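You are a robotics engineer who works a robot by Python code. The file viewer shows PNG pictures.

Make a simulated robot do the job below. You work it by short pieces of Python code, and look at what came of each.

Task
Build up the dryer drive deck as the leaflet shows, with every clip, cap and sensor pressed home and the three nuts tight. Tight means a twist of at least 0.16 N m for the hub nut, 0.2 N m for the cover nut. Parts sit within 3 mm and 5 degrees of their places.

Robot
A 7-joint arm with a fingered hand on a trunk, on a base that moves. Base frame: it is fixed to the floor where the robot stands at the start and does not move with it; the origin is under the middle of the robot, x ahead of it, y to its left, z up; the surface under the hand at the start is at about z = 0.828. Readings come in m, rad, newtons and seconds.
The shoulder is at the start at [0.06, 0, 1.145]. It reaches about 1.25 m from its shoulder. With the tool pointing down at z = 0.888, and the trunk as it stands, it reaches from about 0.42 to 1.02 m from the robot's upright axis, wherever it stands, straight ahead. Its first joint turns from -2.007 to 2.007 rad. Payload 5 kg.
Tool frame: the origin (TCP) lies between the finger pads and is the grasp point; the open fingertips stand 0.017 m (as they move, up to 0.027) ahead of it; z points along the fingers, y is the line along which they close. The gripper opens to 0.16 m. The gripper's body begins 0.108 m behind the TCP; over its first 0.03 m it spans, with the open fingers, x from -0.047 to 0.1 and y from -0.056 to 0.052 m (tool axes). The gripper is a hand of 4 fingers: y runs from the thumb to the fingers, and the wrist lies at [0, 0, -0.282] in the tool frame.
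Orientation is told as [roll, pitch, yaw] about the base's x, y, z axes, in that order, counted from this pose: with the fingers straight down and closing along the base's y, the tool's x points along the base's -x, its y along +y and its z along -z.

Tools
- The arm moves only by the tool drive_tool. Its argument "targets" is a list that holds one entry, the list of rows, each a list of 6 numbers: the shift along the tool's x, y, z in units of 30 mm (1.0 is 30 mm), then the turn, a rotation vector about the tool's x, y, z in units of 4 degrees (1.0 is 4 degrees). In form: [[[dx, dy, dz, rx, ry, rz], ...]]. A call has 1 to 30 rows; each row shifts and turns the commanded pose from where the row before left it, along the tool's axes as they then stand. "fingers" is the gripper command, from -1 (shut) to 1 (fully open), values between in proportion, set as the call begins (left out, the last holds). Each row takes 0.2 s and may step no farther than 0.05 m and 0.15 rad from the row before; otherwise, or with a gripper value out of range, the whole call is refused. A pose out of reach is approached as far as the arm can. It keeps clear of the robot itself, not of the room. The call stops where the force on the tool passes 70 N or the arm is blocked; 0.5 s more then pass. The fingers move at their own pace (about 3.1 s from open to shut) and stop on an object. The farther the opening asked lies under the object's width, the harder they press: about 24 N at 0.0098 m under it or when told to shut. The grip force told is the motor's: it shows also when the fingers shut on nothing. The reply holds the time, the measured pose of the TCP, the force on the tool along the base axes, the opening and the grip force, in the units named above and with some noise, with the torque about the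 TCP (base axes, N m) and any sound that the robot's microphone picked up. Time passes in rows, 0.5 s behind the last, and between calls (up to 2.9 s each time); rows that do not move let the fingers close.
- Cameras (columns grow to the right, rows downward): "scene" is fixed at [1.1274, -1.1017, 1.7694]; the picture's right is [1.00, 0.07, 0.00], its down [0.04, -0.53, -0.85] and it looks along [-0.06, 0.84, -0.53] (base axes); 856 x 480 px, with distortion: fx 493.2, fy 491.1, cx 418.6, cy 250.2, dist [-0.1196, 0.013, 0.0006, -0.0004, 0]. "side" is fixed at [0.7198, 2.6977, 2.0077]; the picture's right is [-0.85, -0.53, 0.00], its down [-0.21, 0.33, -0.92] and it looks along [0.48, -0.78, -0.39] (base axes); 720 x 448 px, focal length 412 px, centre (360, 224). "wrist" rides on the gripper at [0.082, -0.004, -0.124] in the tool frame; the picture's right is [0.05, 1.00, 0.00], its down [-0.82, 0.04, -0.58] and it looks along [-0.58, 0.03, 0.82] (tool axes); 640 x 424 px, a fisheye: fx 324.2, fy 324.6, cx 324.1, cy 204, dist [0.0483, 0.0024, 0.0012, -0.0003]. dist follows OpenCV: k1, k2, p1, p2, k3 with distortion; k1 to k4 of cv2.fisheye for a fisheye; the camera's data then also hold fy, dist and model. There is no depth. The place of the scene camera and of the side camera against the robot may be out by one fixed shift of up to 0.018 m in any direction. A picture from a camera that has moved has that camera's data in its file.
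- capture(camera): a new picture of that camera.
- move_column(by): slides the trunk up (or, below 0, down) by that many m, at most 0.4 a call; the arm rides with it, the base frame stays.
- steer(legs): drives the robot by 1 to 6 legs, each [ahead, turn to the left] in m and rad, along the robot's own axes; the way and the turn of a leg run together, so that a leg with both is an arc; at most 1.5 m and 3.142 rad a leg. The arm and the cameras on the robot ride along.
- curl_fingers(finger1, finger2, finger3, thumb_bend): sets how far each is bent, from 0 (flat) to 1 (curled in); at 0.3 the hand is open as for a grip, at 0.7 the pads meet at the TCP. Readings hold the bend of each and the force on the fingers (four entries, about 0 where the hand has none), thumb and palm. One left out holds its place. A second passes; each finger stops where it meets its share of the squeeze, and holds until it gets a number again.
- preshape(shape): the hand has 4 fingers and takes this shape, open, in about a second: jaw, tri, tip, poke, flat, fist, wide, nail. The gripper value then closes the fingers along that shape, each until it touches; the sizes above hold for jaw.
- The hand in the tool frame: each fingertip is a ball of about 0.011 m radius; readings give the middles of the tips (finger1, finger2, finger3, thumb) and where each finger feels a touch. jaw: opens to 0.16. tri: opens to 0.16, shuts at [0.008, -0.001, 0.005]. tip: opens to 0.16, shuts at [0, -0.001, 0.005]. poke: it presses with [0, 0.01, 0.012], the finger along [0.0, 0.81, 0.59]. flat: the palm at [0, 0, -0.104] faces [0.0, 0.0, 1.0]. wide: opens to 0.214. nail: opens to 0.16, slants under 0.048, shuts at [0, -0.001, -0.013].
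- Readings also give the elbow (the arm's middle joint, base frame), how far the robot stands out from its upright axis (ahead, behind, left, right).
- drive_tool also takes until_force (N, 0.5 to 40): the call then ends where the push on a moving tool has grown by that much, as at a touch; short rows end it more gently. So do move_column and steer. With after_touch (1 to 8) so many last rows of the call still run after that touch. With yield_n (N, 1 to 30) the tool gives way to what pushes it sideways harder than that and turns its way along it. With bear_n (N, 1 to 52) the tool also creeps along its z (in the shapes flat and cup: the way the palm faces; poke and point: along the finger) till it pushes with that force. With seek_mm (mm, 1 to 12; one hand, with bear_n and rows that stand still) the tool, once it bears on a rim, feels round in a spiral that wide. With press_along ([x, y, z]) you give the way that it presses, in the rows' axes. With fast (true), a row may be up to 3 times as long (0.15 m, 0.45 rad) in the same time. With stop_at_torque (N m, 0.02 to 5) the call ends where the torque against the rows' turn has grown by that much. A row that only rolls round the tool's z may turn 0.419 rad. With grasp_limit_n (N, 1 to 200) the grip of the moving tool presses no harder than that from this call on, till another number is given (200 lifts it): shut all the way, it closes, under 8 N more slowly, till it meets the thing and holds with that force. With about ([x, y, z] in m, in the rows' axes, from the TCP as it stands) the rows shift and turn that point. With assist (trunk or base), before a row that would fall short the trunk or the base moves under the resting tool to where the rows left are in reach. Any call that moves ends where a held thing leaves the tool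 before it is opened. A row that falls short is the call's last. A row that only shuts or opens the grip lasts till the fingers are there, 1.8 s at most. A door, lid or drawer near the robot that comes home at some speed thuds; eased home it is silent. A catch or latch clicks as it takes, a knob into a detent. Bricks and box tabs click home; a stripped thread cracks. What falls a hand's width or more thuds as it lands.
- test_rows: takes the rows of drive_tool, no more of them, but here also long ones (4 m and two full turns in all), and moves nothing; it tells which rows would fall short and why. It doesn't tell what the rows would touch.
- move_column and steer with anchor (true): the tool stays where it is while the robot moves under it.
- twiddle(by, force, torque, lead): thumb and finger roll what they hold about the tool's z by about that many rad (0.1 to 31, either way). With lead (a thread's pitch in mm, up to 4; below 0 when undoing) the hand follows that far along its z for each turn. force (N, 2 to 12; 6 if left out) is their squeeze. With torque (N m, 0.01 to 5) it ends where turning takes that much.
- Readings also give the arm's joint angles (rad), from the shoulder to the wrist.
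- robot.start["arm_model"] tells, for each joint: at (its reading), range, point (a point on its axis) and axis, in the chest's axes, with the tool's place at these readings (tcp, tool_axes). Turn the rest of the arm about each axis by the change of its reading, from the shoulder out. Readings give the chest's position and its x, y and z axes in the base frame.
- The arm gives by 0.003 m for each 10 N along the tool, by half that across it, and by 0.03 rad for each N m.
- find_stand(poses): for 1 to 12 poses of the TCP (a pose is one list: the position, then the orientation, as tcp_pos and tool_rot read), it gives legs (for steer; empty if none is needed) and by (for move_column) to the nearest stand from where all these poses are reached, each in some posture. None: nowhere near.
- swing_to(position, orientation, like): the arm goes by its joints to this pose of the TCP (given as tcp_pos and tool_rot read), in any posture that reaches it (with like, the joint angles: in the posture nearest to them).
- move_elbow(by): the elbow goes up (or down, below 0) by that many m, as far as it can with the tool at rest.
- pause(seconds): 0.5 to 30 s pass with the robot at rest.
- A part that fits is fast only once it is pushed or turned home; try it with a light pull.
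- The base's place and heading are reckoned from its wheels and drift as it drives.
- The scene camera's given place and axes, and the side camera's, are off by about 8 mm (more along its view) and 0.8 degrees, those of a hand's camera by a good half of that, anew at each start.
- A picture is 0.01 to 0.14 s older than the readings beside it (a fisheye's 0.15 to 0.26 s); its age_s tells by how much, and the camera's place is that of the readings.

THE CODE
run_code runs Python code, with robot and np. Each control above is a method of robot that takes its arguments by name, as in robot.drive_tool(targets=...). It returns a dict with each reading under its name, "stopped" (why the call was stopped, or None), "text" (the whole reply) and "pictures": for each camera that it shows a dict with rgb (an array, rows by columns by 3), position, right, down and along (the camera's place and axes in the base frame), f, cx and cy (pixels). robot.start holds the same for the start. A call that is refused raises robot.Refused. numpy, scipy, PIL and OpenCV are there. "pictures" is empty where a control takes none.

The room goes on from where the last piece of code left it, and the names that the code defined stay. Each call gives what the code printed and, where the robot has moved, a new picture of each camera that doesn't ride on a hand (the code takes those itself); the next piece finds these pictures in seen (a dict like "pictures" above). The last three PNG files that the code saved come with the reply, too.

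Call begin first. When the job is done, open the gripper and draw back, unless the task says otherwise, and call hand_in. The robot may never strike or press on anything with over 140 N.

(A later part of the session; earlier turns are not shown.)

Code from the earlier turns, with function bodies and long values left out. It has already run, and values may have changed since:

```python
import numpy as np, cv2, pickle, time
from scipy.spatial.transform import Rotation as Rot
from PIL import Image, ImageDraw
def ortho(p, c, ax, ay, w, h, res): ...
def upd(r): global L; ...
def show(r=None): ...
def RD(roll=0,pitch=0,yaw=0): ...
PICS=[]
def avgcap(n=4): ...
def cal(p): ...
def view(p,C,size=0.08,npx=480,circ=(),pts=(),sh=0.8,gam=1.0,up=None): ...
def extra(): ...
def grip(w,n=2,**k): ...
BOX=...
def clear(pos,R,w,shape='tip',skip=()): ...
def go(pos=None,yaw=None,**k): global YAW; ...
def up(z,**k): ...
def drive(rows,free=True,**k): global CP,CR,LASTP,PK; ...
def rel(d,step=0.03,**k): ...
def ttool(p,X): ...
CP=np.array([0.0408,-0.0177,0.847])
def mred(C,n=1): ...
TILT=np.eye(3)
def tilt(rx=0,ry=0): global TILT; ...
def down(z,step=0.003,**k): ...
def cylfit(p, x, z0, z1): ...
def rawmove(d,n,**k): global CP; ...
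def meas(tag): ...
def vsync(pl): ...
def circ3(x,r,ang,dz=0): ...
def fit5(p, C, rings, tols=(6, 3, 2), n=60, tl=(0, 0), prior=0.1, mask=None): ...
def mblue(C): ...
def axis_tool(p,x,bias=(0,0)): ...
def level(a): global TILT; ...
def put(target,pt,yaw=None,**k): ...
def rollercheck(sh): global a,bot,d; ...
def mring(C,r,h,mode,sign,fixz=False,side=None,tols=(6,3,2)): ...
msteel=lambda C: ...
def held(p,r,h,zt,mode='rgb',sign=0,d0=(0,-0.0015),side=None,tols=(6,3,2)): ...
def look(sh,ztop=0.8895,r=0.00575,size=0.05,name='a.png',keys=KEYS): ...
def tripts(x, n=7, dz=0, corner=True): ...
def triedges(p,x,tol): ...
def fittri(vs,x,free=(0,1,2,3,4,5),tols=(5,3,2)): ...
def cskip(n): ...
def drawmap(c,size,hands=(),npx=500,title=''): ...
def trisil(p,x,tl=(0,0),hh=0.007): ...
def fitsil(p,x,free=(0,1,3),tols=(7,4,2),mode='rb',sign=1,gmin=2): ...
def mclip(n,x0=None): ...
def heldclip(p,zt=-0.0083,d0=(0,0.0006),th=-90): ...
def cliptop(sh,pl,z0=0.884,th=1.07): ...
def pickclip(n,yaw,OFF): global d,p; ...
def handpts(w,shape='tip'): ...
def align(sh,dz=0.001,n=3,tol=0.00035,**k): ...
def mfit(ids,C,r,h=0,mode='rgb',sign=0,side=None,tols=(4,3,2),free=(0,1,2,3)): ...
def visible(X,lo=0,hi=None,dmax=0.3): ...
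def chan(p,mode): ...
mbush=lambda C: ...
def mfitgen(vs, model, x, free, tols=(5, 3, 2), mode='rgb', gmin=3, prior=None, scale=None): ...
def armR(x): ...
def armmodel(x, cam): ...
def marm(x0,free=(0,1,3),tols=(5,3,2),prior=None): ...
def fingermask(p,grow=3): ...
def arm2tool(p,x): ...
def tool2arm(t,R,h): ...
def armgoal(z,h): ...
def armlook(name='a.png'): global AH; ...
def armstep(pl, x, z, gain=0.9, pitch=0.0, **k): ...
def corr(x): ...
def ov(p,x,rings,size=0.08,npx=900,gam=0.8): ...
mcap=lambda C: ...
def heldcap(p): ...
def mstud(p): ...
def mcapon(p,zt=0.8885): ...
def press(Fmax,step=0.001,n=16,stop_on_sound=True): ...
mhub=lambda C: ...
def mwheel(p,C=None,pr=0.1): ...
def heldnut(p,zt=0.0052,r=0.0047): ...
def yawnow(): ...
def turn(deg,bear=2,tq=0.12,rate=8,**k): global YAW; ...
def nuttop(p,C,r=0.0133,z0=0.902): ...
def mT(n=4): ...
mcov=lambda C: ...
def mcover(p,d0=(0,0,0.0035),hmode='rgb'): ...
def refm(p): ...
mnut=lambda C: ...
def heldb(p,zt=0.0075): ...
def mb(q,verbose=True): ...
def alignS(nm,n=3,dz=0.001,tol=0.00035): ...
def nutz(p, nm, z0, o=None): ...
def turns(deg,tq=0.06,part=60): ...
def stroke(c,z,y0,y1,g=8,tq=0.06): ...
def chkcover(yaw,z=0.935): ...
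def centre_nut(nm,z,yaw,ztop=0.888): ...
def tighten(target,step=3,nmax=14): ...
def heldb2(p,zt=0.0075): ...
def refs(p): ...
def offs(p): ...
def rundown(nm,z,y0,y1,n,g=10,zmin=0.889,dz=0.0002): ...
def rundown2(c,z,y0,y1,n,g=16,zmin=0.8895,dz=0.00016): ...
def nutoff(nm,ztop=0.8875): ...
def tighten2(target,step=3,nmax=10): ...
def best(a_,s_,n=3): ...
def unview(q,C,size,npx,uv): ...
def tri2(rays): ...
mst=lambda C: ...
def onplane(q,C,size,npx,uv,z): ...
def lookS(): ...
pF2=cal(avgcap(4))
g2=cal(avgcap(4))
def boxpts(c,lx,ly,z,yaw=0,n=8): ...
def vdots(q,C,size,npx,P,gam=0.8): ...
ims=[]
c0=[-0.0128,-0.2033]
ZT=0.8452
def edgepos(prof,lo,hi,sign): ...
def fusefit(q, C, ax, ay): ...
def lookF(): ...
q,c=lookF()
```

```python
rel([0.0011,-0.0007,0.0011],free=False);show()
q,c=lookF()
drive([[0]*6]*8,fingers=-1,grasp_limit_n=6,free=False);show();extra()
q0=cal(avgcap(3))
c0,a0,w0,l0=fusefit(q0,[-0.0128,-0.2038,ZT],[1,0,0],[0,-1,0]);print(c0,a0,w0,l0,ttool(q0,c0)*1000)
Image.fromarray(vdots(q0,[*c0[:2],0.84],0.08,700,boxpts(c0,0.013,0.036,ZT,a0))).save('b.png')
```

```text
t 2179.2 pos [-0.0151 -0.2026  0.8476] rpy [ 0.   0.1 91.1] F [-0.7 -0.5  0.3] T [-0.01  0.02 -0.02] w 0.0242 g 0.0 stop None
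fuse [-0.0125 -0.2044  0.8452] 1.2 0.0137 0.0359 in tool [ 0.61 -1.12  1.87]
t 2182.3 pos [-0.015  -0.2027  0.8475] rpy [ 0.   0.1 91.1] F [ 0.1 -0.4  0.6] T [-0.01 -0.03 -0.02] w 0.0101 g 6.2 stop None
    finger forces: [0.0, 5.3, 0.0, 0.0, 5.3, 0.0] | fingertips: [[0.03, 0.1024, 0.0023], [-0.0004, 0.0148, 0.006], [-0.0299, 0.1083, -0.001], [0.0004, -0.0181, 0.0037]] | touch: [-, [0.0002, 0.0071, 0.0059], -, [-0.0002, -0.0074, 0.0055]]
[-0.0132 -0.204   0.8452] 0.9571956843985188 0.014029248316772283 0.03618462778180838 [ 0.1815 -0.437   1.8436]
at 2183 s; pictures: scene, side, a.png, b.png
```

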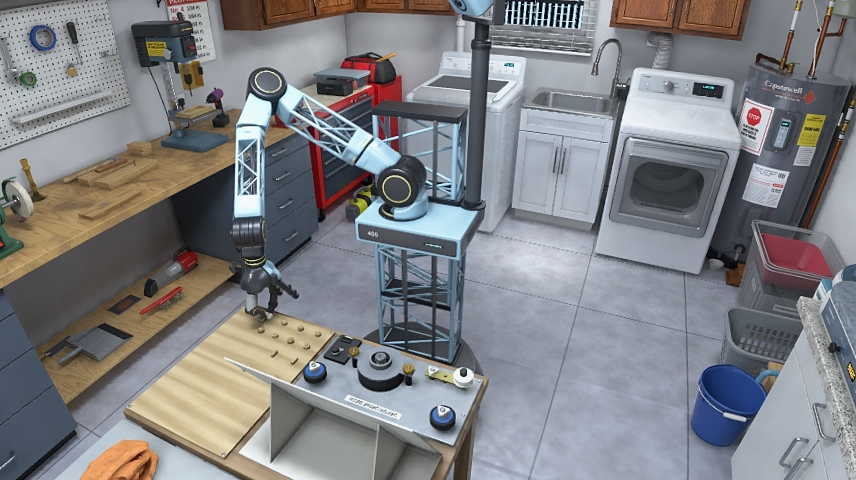

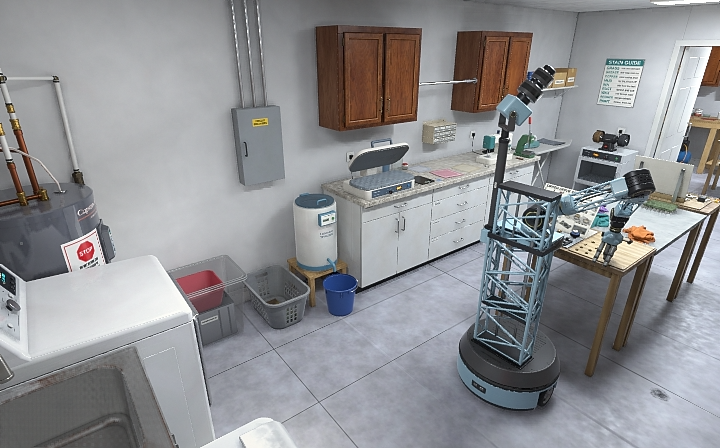

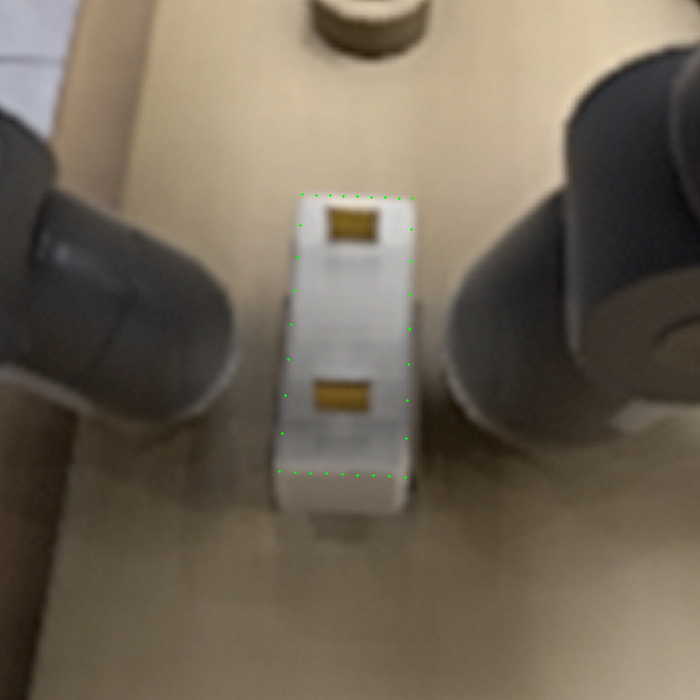

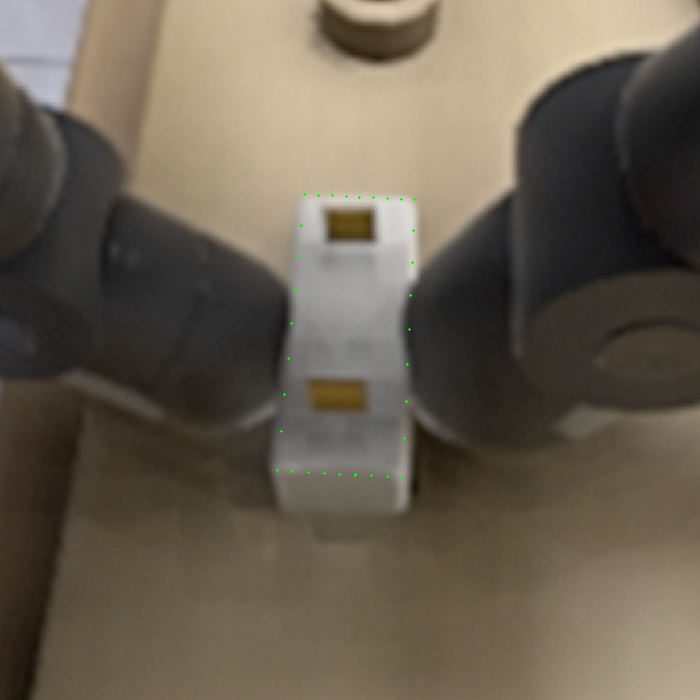

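```python
down(CP[2]+0.016,step=0.004,free=False);show();extra()
q1=cal(avgcap(5))
ims=[]
for qq in (q,q0,q1):
    C=qq['t']+qq['Rt']@[0,-0.0005,0.006]
    ims.append(view(qq,C,0.05,600,gam=1.3))
Image.fromarray(np.hstack(ims)).save('a.png')
c1,a1,w1,l1=fusefit(q1,q1['t']+q1['Rt']@[0,-0.0005,0.0018],[1,0,0],[0,-1,0]);print(c1,a1,w1,l1,ttool(q1,c1)*1000)
Image.fromarray(q1['rgb']).save('b.png')
```

```text
t 2184.1 pos [-0.0148 -0.2031  0.8634] rpy [-0.1  0.2 91.2] F [-0.7  0.2 -0.1] T [-0.01 -0.   -0.02] w 0.0101 g 5.6 stop None
    finger forces: [0.0, 5.3, 0.1, 0.0, 5.4, 0.0] | fingertips: [[0.03, 0.1024, 0.0023], [-0.0004, 0.0148, 0.006], [-0.0299, 0.1083, -0.001], [0.0004, -0.0181, 0.0037]] | touch: [-, [0.0004, 0.0075, 0.0063], -, [0.0, -0.0072, 0.0049]]
[-0.0133 -0.206   0.8611] 0.7726718643503265 0.013837739029526711 0.04026251337826252 [ 2.2073 -0.4932  1.8014]
at 2185 s; pictures: scene, side, a.png, b.png
```

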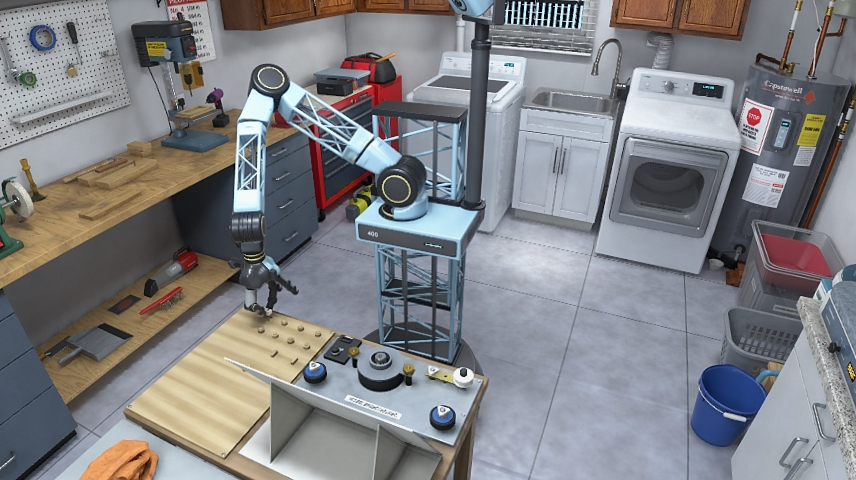

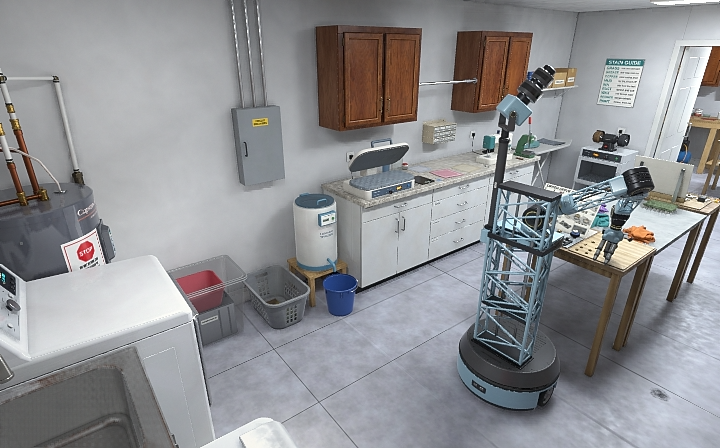

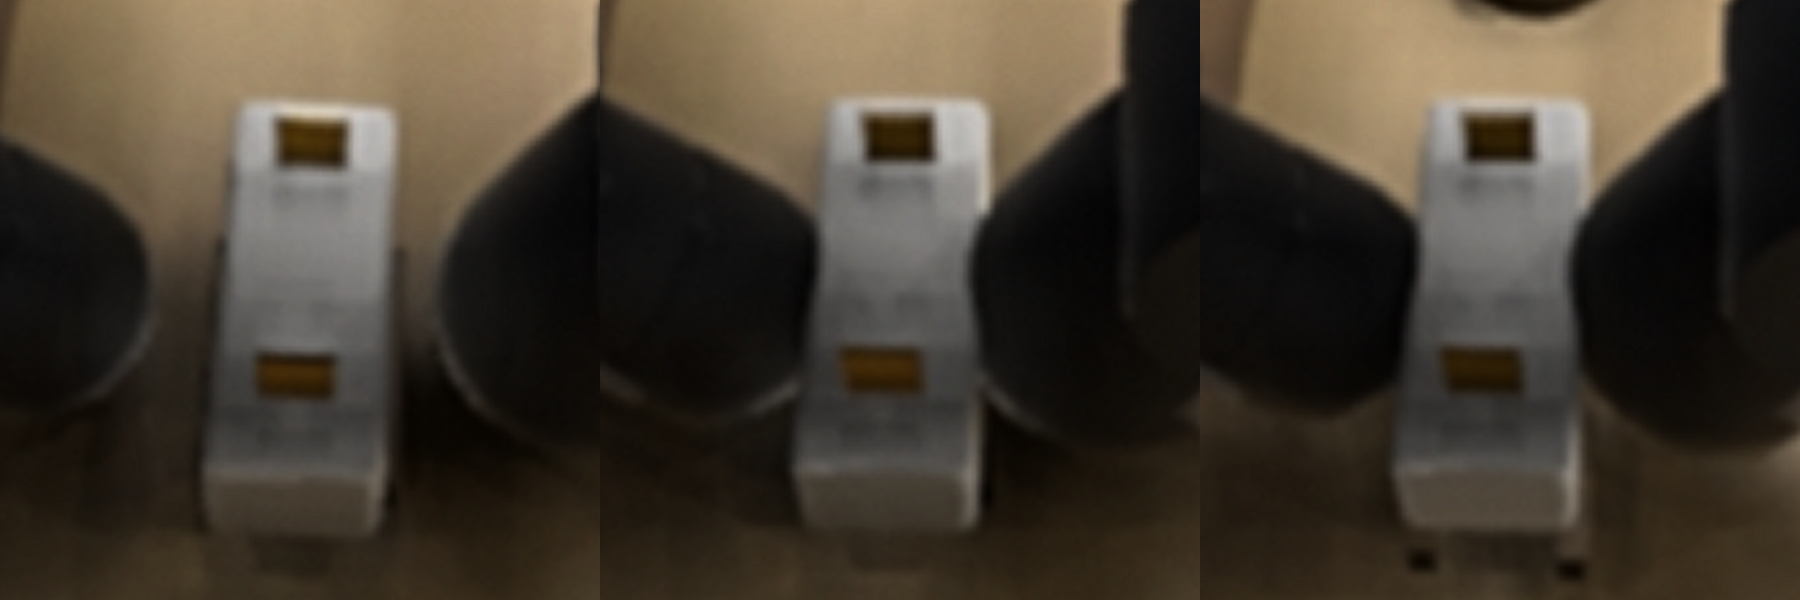

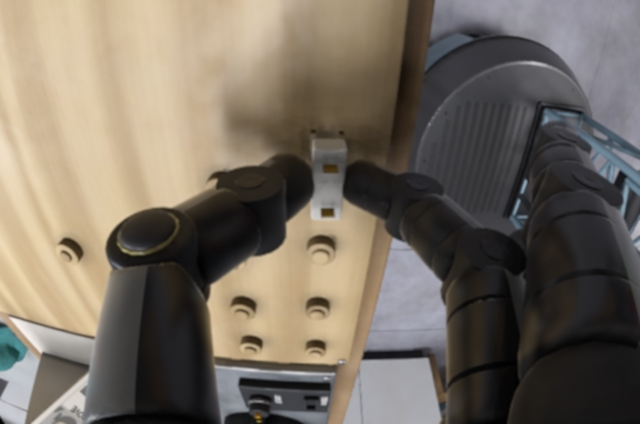

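```python
BOX.pop('fuse',None)
HD=np.array([0.0002,-0.0012,0.019])
SF=np.array([-0.0171,0.0792,0.847])
up(0.92)
level(np.array([0,0.044,-0.999]))
print(clear(SF-[0,0,0.0045]-RD(0,0,91.1)@TILT@HD,RD(0,0,91.1)@TILT,0.011,skip=('sockF','block')),clear(SF-[0,0,0.0045]-RD(0,0,91.1)@TILT@HD,RD(0,0,91.1)@TILT,0.02,skip=('sockF','block')))
put(SF+[0,0,0.054],HD,91.1);show()
put(SF+[0,0,0.03],HD,91.1);show();extra()
def textshift(q):
    c=[-0.0305,0.074,0.8425]
    T=ortho(pF2,c,[1,0,0],[0,-1,0],0.010,0.028,0.0001).mean(2).astype(np.float32)
    I=ortho(q,c,[1,0,0],[0,-1,0],0.018,0.036,0.0001).mean(2).astype(np.float32)
    m=cv2.matchTemplate(I,T,cv2.TM_CCOEFF_NORMED);_,mx,_,l=cv2.minMaxLoc(m)
    return np.array([(l[0]-(I.shape[1]-T.shape[1])/2)*1e-4,-(l[1]-(I.shape[0]-T.shape[0])/2)*1e-4,0]),mx
def lookSF(ts=True):
    q=cal(avgcap(4));W=q['t']+q['Rt']@HD
    d,mx=textshift(q);S=SF+(d if ts else 0)
    print('shift',(d*1000).round(2),round(mx,2),'nose-sock',((W-S)*1000).round(2),'tool-CP',((q['t']-CP)*1000).round(2))
    P=np.vstack([boxpts(S,0.010,0.0266,S[2],1.07),boxpts(S,0.0154,0.0322,S[2],1.07),boxpts(W,0.013,0.036,W[2]+0.0172,1.07)])
    Image.fromarray(np.hstack([vdots(q,S+[0,0,0.008],0.08,700,P,gam=0.55),view(q,S+[0,0,0.008],0.08,700,gam=0.55)])).save('a.png');return q,W,S
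q,W,S=lookSF()
```

```text
(np.float64(0.007816532158596276), 'stat') (np.float64(0.0047804378636142845), 'stat')
t 2187.9 pos [-0.0182  0.0783  0.9227] rpy [ 2.4  0.2 90.9] F [ 0.6 -0.5 -0.2] T [0.02 0.02 0.  ] w 0.0102 g 6.4 stop None
t 2188.5 pos [-0.0193  0.0803  0.8965] rpy [ 2.6 -0.2 90.9] F [-0.9 -0.4  0.8] T [-0.01 -0.    0.01] w 0.0102 g 6.2 stop None
    finger forces: [0.1, 5.7, 0.0, 0.0, 5.6, 0.1] | fingertips: [[0.03, 0.1024, 0.0023], [-0.0004, 0.0148, 0.006], [-0.0299, 0.1083, -0.001], [0.0004, -0.0181, 0.0037]] | touch: [-, [-0.0001, 0.0058, 0.0056], -, [-0.0009, -0.0083, 0.0032]]
shift [ 0.75 -0.35  0.  ] 0.23 nose-sock [-1.75  0.76 30.54] tool-CP [-0.31  0.04  0.33]
at 2189 s; pictures: scene, side, a.png
```

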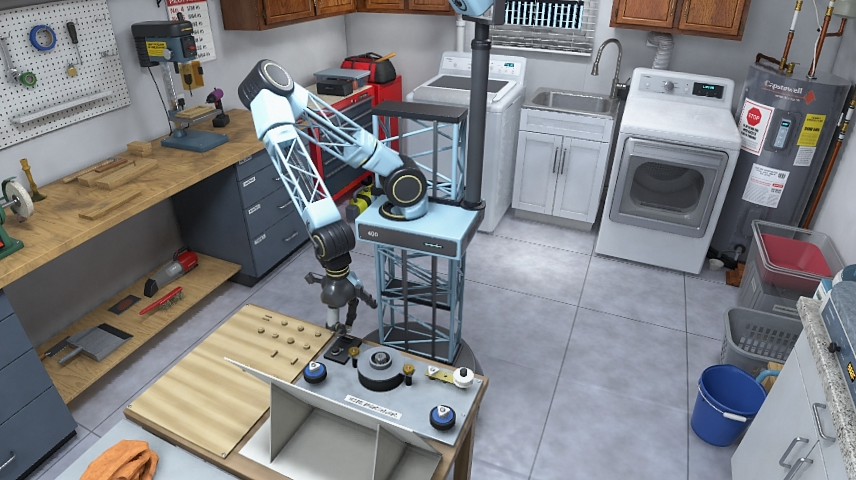

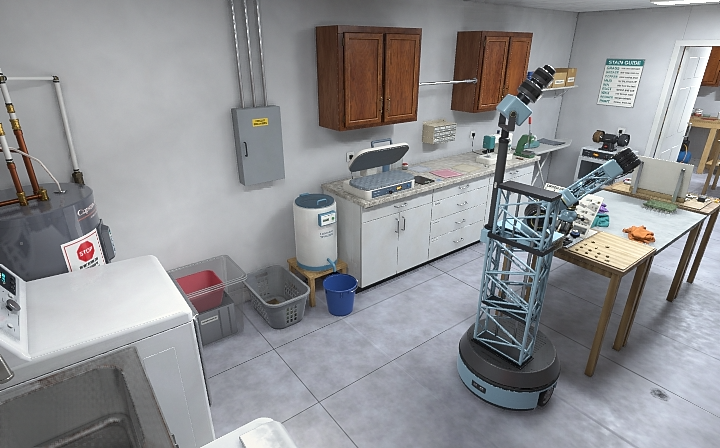

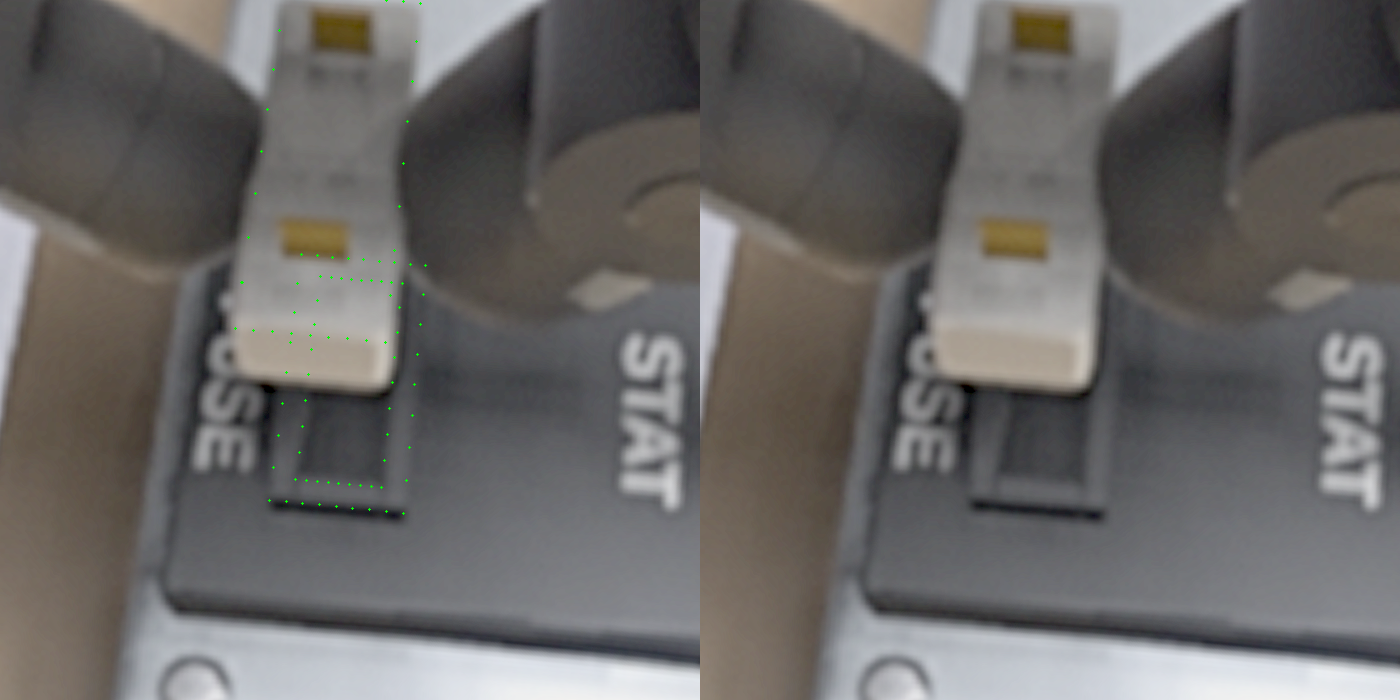

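```python
def textshift(q):
    c=[-0.0305,0.0675,0.8425]
    T=ortho(pF2,c,[1,0,0],[0,-1,0],0.009,0.012,0.0001).mean(2).astype(np.float32)
    I=ortho(q,c,[1,0,0],[0,-1,0],0.015,0.018,0.0001).mean(2).astype(np.float32)
    m=cv2.matchTemplate(I,T,cv2.TM_CCOEFF_NORMED);_,mx,_,l=cv2.minMaxLoc(m)
    return np.array([(l[0]-(I.shape[1]-T.shape[1])/2)*1e-4,-(l[1]-(I.shape[0]-T.shape[0])/2)*1e-4,0]),mx
print(textshift(q))
rel([0.0016,-0.0007,-0.018],step=0.006);show()
q,W,S=lookSF()
```

```text
(array([ 0.0008, -0.0001,  0.    ]), 0.9677333831787109)
t 2190.1 pos [-0.017   0.0779  0.8763] rpy [ 2.6 -0.1 90.9] F [0.5 0.1 0. ] T [ 0.03 -0.01  0.  ] w 0.0102 g 6.8 stop None
shift [-0.25 -0.45  0.  ] 0.68 nose-sock [ 1.09 -0.64 11.13] tool-CP [ 0.06 -0.39 -0.46]
at 2191 s; pictures: scene, side, a.png
```

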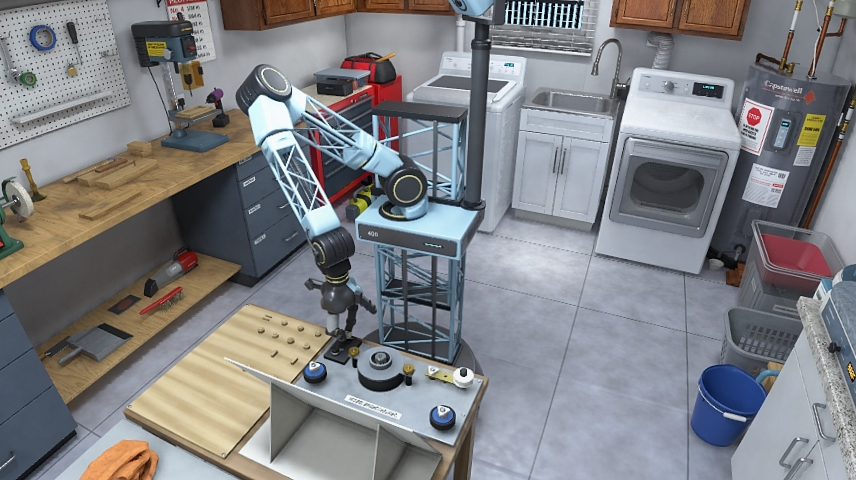

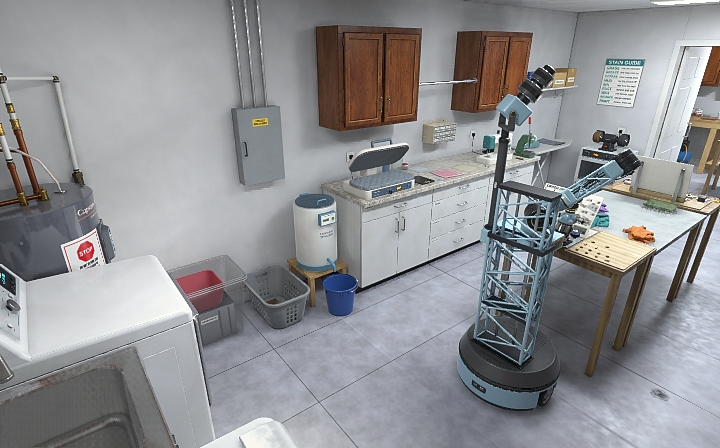

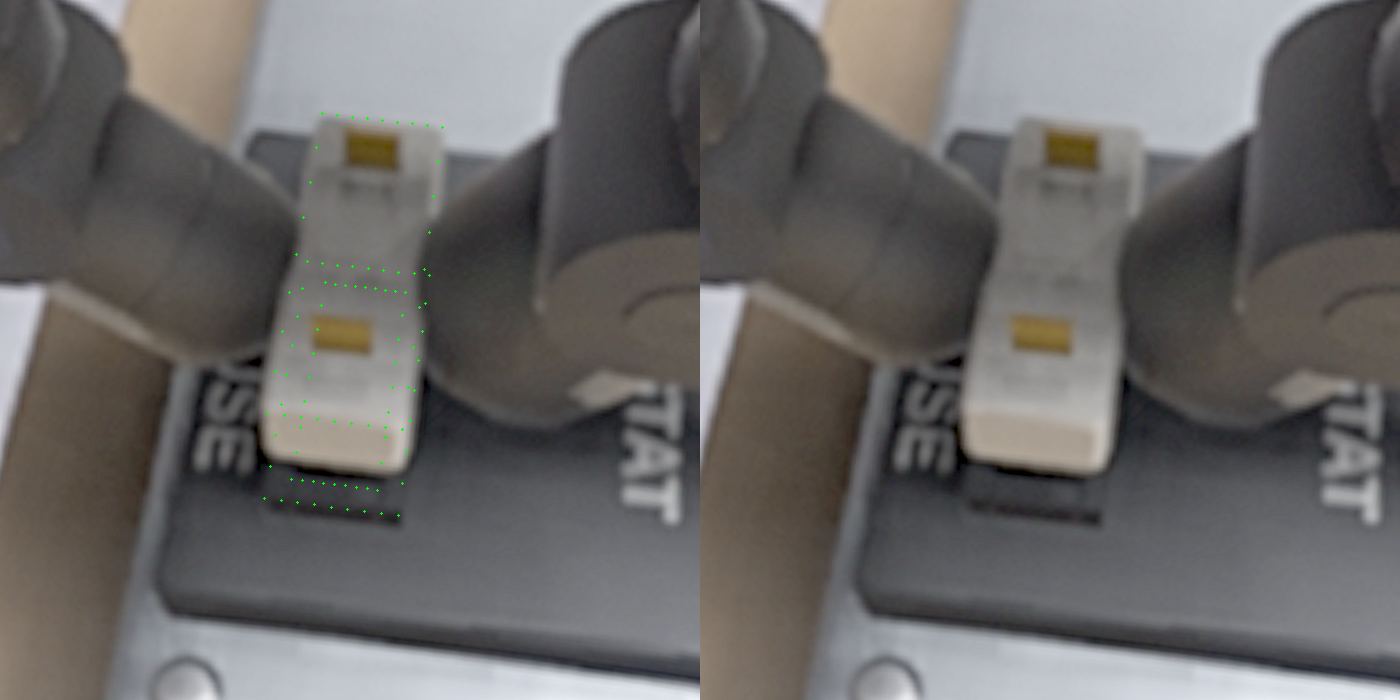

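```python
rel([-0.0007,0.0005,-0.008],step=0.004,free=False);show()
q,W,S=lookSF()
```

```text
t 2191.5 pos [-0.0167  0.0808  0.8684] rpy [ 2.5  0.1 91. ] F [ 0.6  0.3 -0.3] T [-0.    0.01  0.  ] w 0.0102 g 6.5 stop None
shift [-0.25 -0.45  0.  ] 0.69 nose-sock [0.96 0.36 3.09] tool-CP [ 0.63  0.11 -0.49]
at 2192 s; pictures: scene, side, a.png
```

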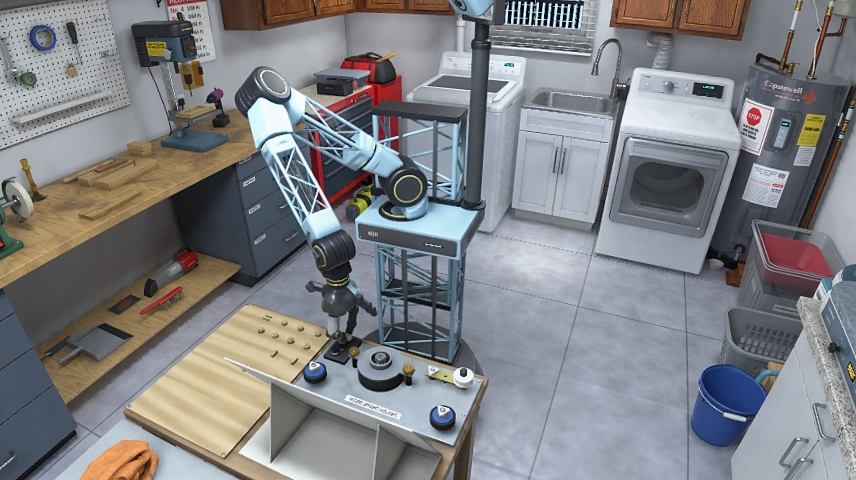

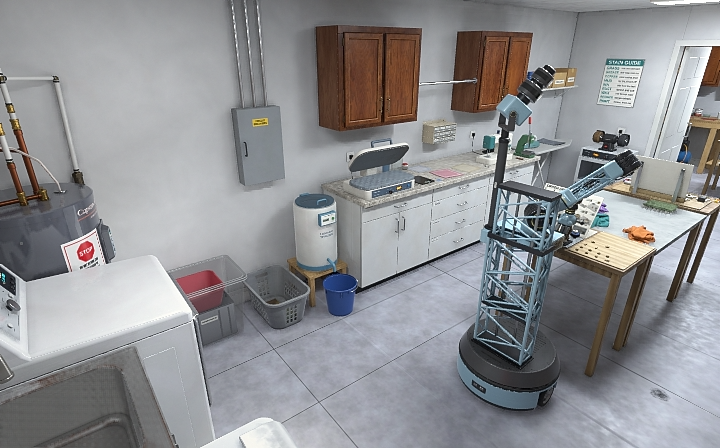

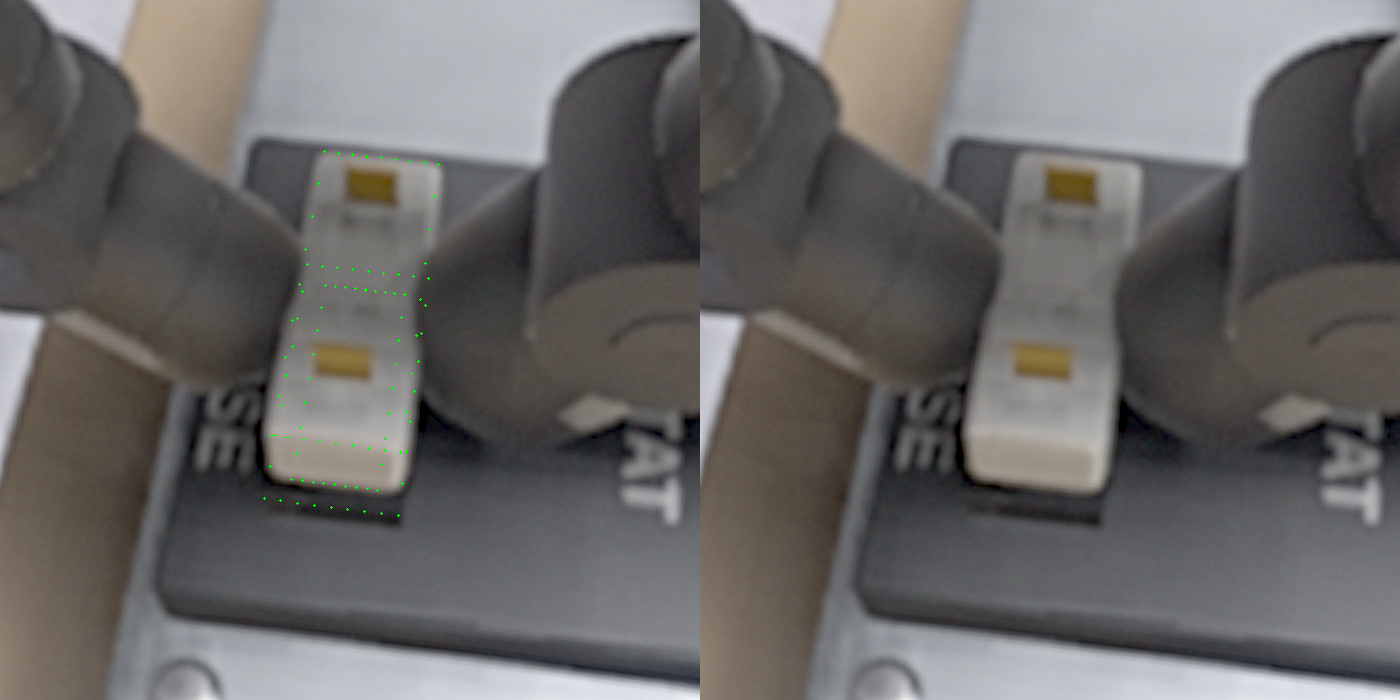

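```python
rel([-0.0006,-0.0002,-0.001],step=0.004,free=False);show()
press(3.5,0.001,9)
q,W,S=lookSF();show();extra()
```

```text
t 2192.5 pos [-0.0162  0.0807  0.8685] rpy [ 2.4  0.1 90.9] F [ 0.4 -0.3 -0.6] T [ 0.05  0.01 -0.01] w 0.0102 g 6.3 stop None
CPz 0.8676 z 0.8672 F [ 0.  -0.2  0.3] tips [[0.0148, 0.006], [-0.0181, 0.0037]]  
CPz 0.8666 z 0.8660 F [-0.2 -0.3  0.2] tips [[0.0148, 0.006], [-0.0181, 0.0037]]  
CPz 0.8656 z 0.8642 F [-0.1 -1.4  0.2] tips [[0.0148, 0.006], [-0.0181, 0.0037]]  
CPz 0.8646 z 0.8642 F [ 0.2 -0.5 -0.1] tips [[0.0148, 0.006], [-0.0181, 0.0037]]  
CPz 0.8636 z 0.8640 F [ 0.1 -2.3  2.3] tips [[0.0148, 0.006], [-0.0181, 0.0037]]  
CPz 0.8626 z 0.8640 F [ 1.4 -0.2  2.9] tips [[0.0148, 0.006], [-0.0181, 0.0037]]  
CPz 0.8616 z 0.8637 F [2.  0.4 8.3] tips [[0.0148, 0.006], [-0.0181, 0.0037]]  
shift [-2.25  0.25  0.  ] 0.32 nose-sock [ 1.96 -0.04 -3.88] tool-CP [0.45 0.58 0.53]
t 2198.1 pos [-0.0178  0.0802  0.8636] rpy [ 1.9 -0.1 90.9] F [1.7 1.1 9.1] T [ 0.04 -0.18  0.04] w 0.0104 g 6.3 stop None
    finger forces: [0.0, 6.6, 0.0, 0.0, 14.8, 0.1] | fingertips: [[0.03, 0.1024, 0.0023], [-0.0004, 0.0148, 0.006], [-0.0299, 0.1083, -0.001], [0.0004, -0.0181, 0.0037]] | touch: [-, [0.0003, 0.0073, 0.0063], -, [0.0011, -0.0144, 0.0114]]
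at 2198 s; pictures: scene, side, a.png
```

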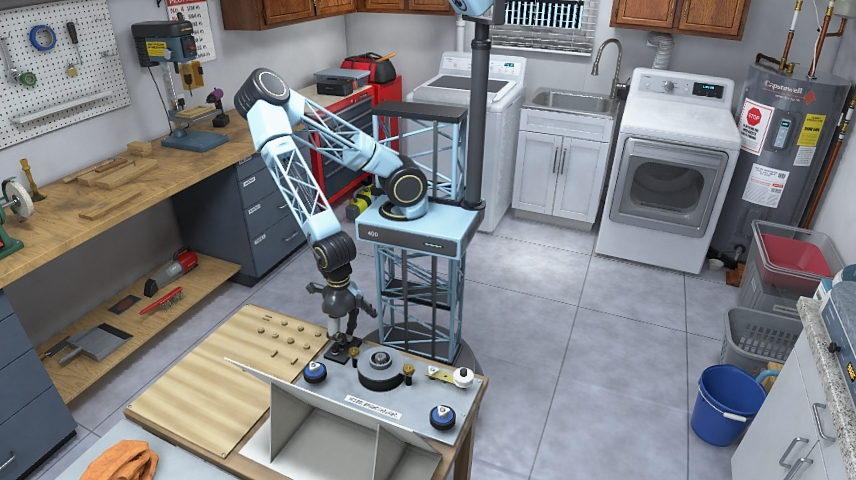

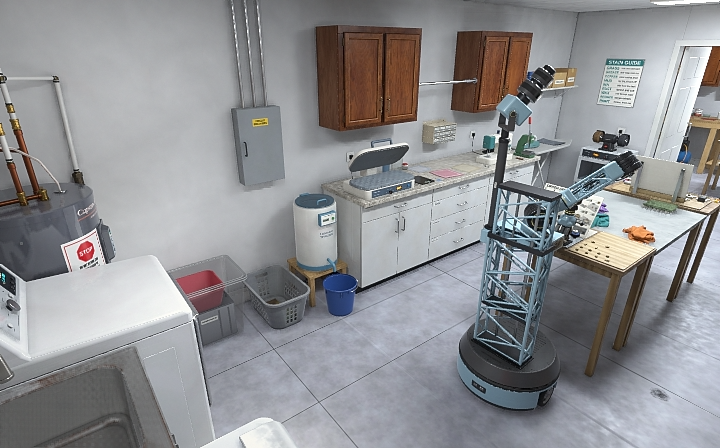

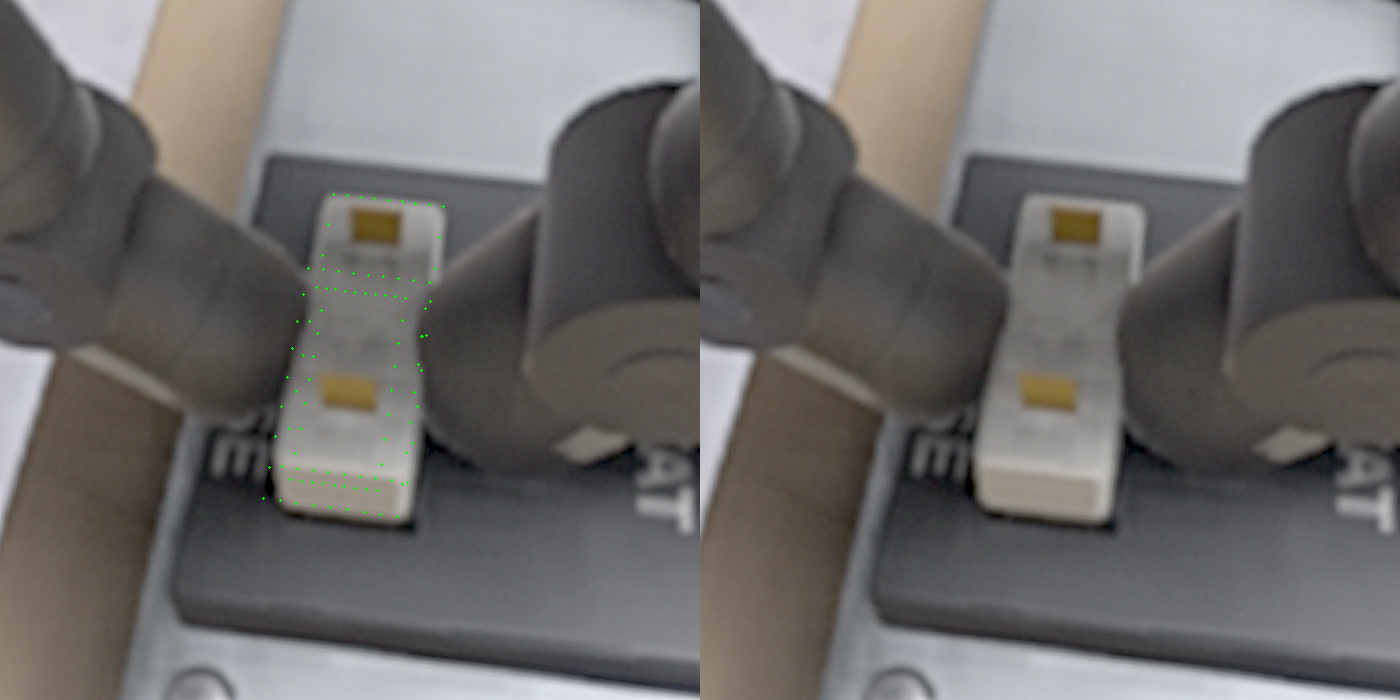

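```python
rel([0,0,0.003],free=False);upd(robot.pause(seconds=0.6));show();extra()
for d in ([0,0.0015,0],[0,-0.0015,0],[0,-0.0015,0],[0,0.0015,0]):
    rel(d,free=False);upd(robot.pause(seconds=0.6));print(d,CP.round(4));show()
extra()
q,W,S=lookSF(False)
```

```text
t 2199.3 pos [-0.0184  0.0794  0.863 ] rpy [ 2.3 -0.1 90.9] F [ 3.9 -1.5  1.1] T [-0.02 -0.04 -0.02] w 0.0103 g 6.0 stop None
    finger forces: [0.1, 5.1, 0.1, 0.0, 9.0, 0.0] | fingertips: [[0.03, 0.1024, 0.0023], [0.0002, 0.0139, 0.0063], [-0.0299, 0.1083, -0.001], [0.0004, -0.0181, 0.0037]] | touch: [-, [0.0006, 0.0058, 0.0052], -, [-0.0003, -0.0101, 0.0064]]
[0, 0.0015, 0] [-0.0183  0.0805  0.8646]
t 2200.4 pos [-0.0183  0.0804  0.8654] rpy [ 2.3  0.  90.8] F [ 2.3 -3.3  1.1] T [-0.06 -0.07  0.  ] w 0.0103 g 5.8 stop None
[0, -0.0015, 0] [-0.0183  0.079   0.8646]
t 2201.4 pos [-0.018   0.0801  0.8653] rpy [ 2.2 -0.1 90.8] F [ 0.3 -1.7  3.5] T [-0.01 -0.1   0.02] w 0.0103 g 5.8 stop None
[0, -0.0015, 0] [-0.0183  0.0775  0.8646]
t 2202.4 pos [-0.0166  0.078   0.8635] rpy [ 2.3 -0.1 90.8] F [-0.2  1.1  0.3] T [ 0.02 -0.03  0.01] w 0.0103 g 5.6 stop None
[0, 0.0015, 0] [-0.0183  0.079   0.8646]
t 2203.5 pos [-0.0177  0.0795  0.8643] rpy [ 2.3 -0.1 90.8] F [ 1.  -1.7  0.6] T [ 0.04 -0.03  0.03] w 0.0103 g 5.4 stop None
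    finger forces: [0.0, 6.0, 0.0, 0.0, 6.7, 0.0] | fingertips: [[0.03, 0.1024, 0.0023], [0.0, 0.014, 0.0063], [-0.0299, 0.1083, -0.001], [0.0004, -0.0181, 0.0037]] | touch: [-, [-0.0002, 0.006, 0.006], -, [-0.0001, -0.0091, 0.0053]]
shift [-2.35 -0.25  0.  ] 0.39 nose-sock [-0.4  -0.42 -1.71] tool-CP [ 0.41 -0.03 -0.3 ]
at 2204 s; pictures: scene, side, a.png
```

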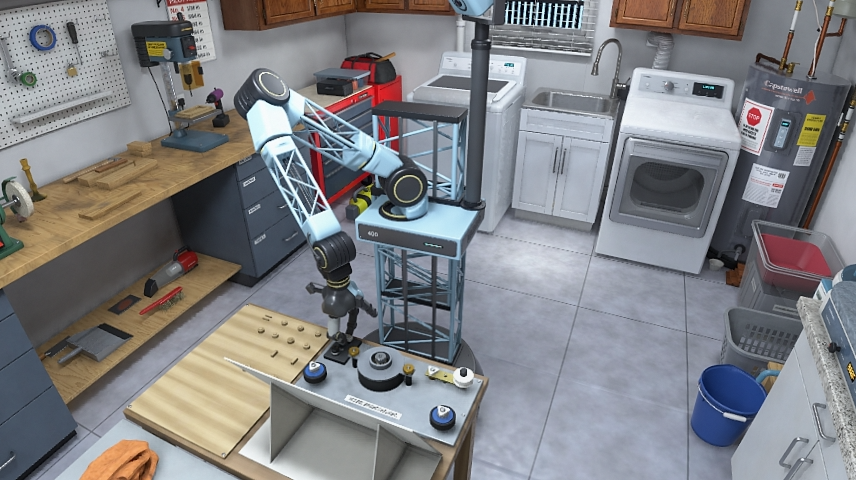

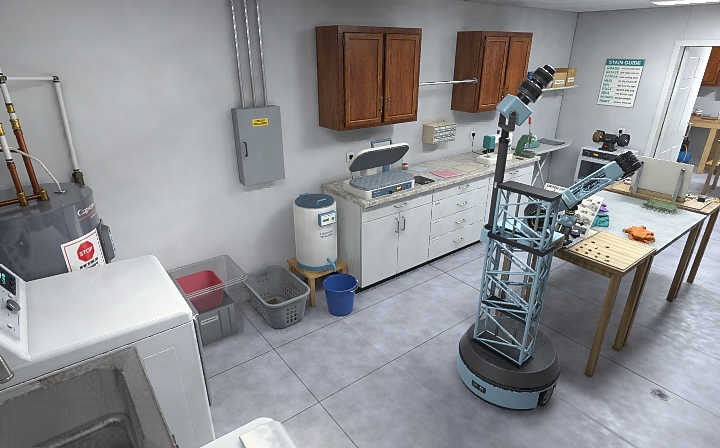

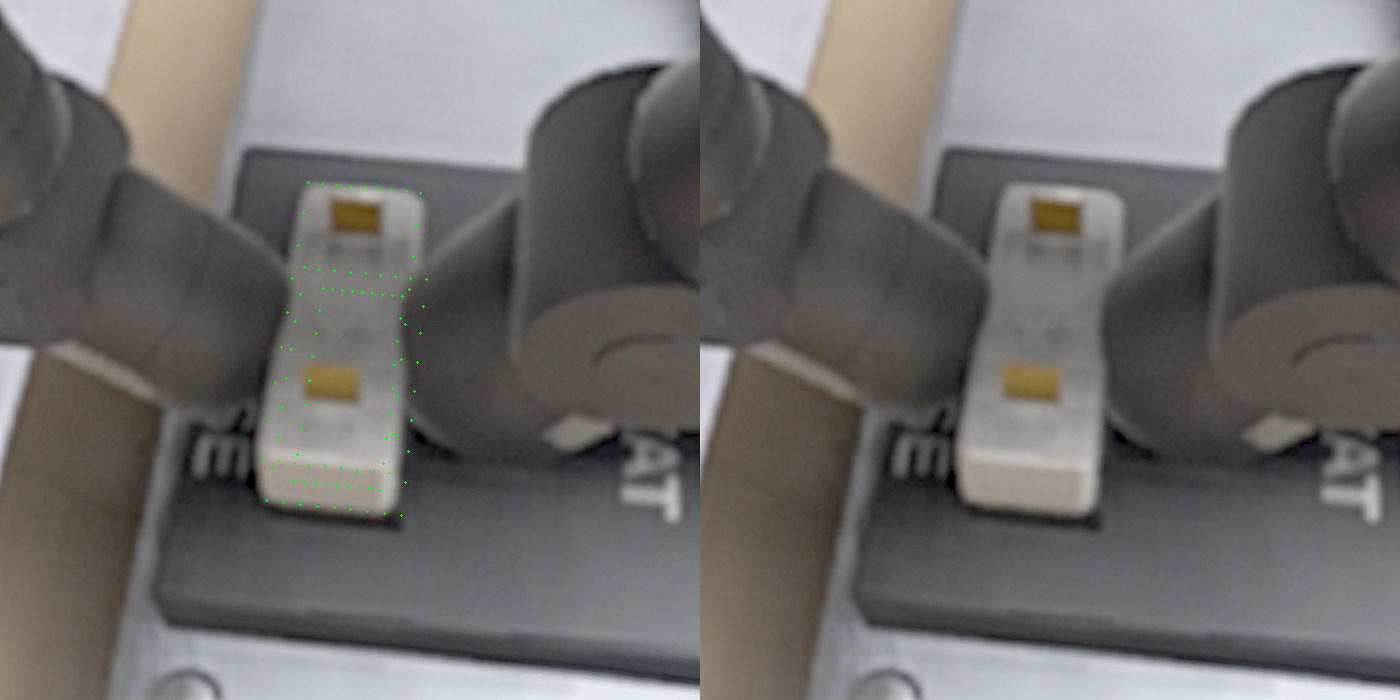

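```python
rel([0.0005,-0.0006,0],free=False);show()
grip(0.019,n=4,grasp_limit_n=200,free=False);show();extra()
qa=cal(avgcap(3))
down(CP[2]+0.022,step=0.004,free=False);show()
tilt(0,0);go([-0.0183,0.079,0.888],91.1);show()
qb=cal(avgcap(4))
d,mx=textshift(qb);S=SF+d;print(d,mx)
P=np.vstack([boxpts(S,0.0154,0.0322,S[2],1.07,2),boxpts(S,0.013,0.036,0.8425+0.0172,1.07)])
Image.fromarray(np.hstack([view(qa,S+[0,0,0.008],0.08,600,gam=0.6),vdots(qb,S+[0,0,0.008],0.08,600,P,gam=0.6)])).save('a.png')
print(fusefit(qb,[*S[:2],0.86],[1,0,0],[0,-1,0]),S)
```

```text
t 2204.5 pos [-0.0172  0.079   0.8643] rpy [ 2.3 -0.1 90.8] F [ 0.4  0.8 -0.1] T [-0.03 -0.01  0.01] w 0.0103 g 6.0 stop None
t 2206.3 pos [-0.0173  0.0789  0.8644] rpy [ 2.3 -0.1 90.8] F [-0.6 -0.1  1.1] T [-0.03 -0.02  0.01] w 0.0204 g 0.0 stop None
    finger forces: [0.0, 0.0, 0.0, 0.1, 0.6, 0.0] | fingertips: [[0.0299, 0.1049, 0.0006], [-0.0003, 0.02, 0.0069], [-0.0305, 0.1102, -0.0035], [0.0002, -0.0242, 0.0044]] | touch: [-, -, -, [0.0007, -0.0272, 0.0189]]
t 2208.4 pos [-0.0175  0.0789  0.8866] rpy [ 2.3 -0.1 90.8] F [ 0.1  0.3 -0.1] T [ 0.    0.05 -0.02] w 0.0192 g 0.0 stop None
t 2208.9 pos [-0.0184  0.0792  0.8887] rpy [ 0.1  0.2 90.9] F [-0.5  0.2  0.1] T [-0.05 -0.04  0.  ] w 0.0192 g 0.1 stop None
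[0.0009 0.0001 0.    ] 0.9641596078872681
(array([-0.0164,  0.0791,  0.86  ]), np.float64(1.3029882222932814), np.float64(0.014391504675522448), np.float64(0.03641398387625814)) [-0.0162  0.0793  0.847 ]
at 2209 s; pictures: scene, side, a.png
```

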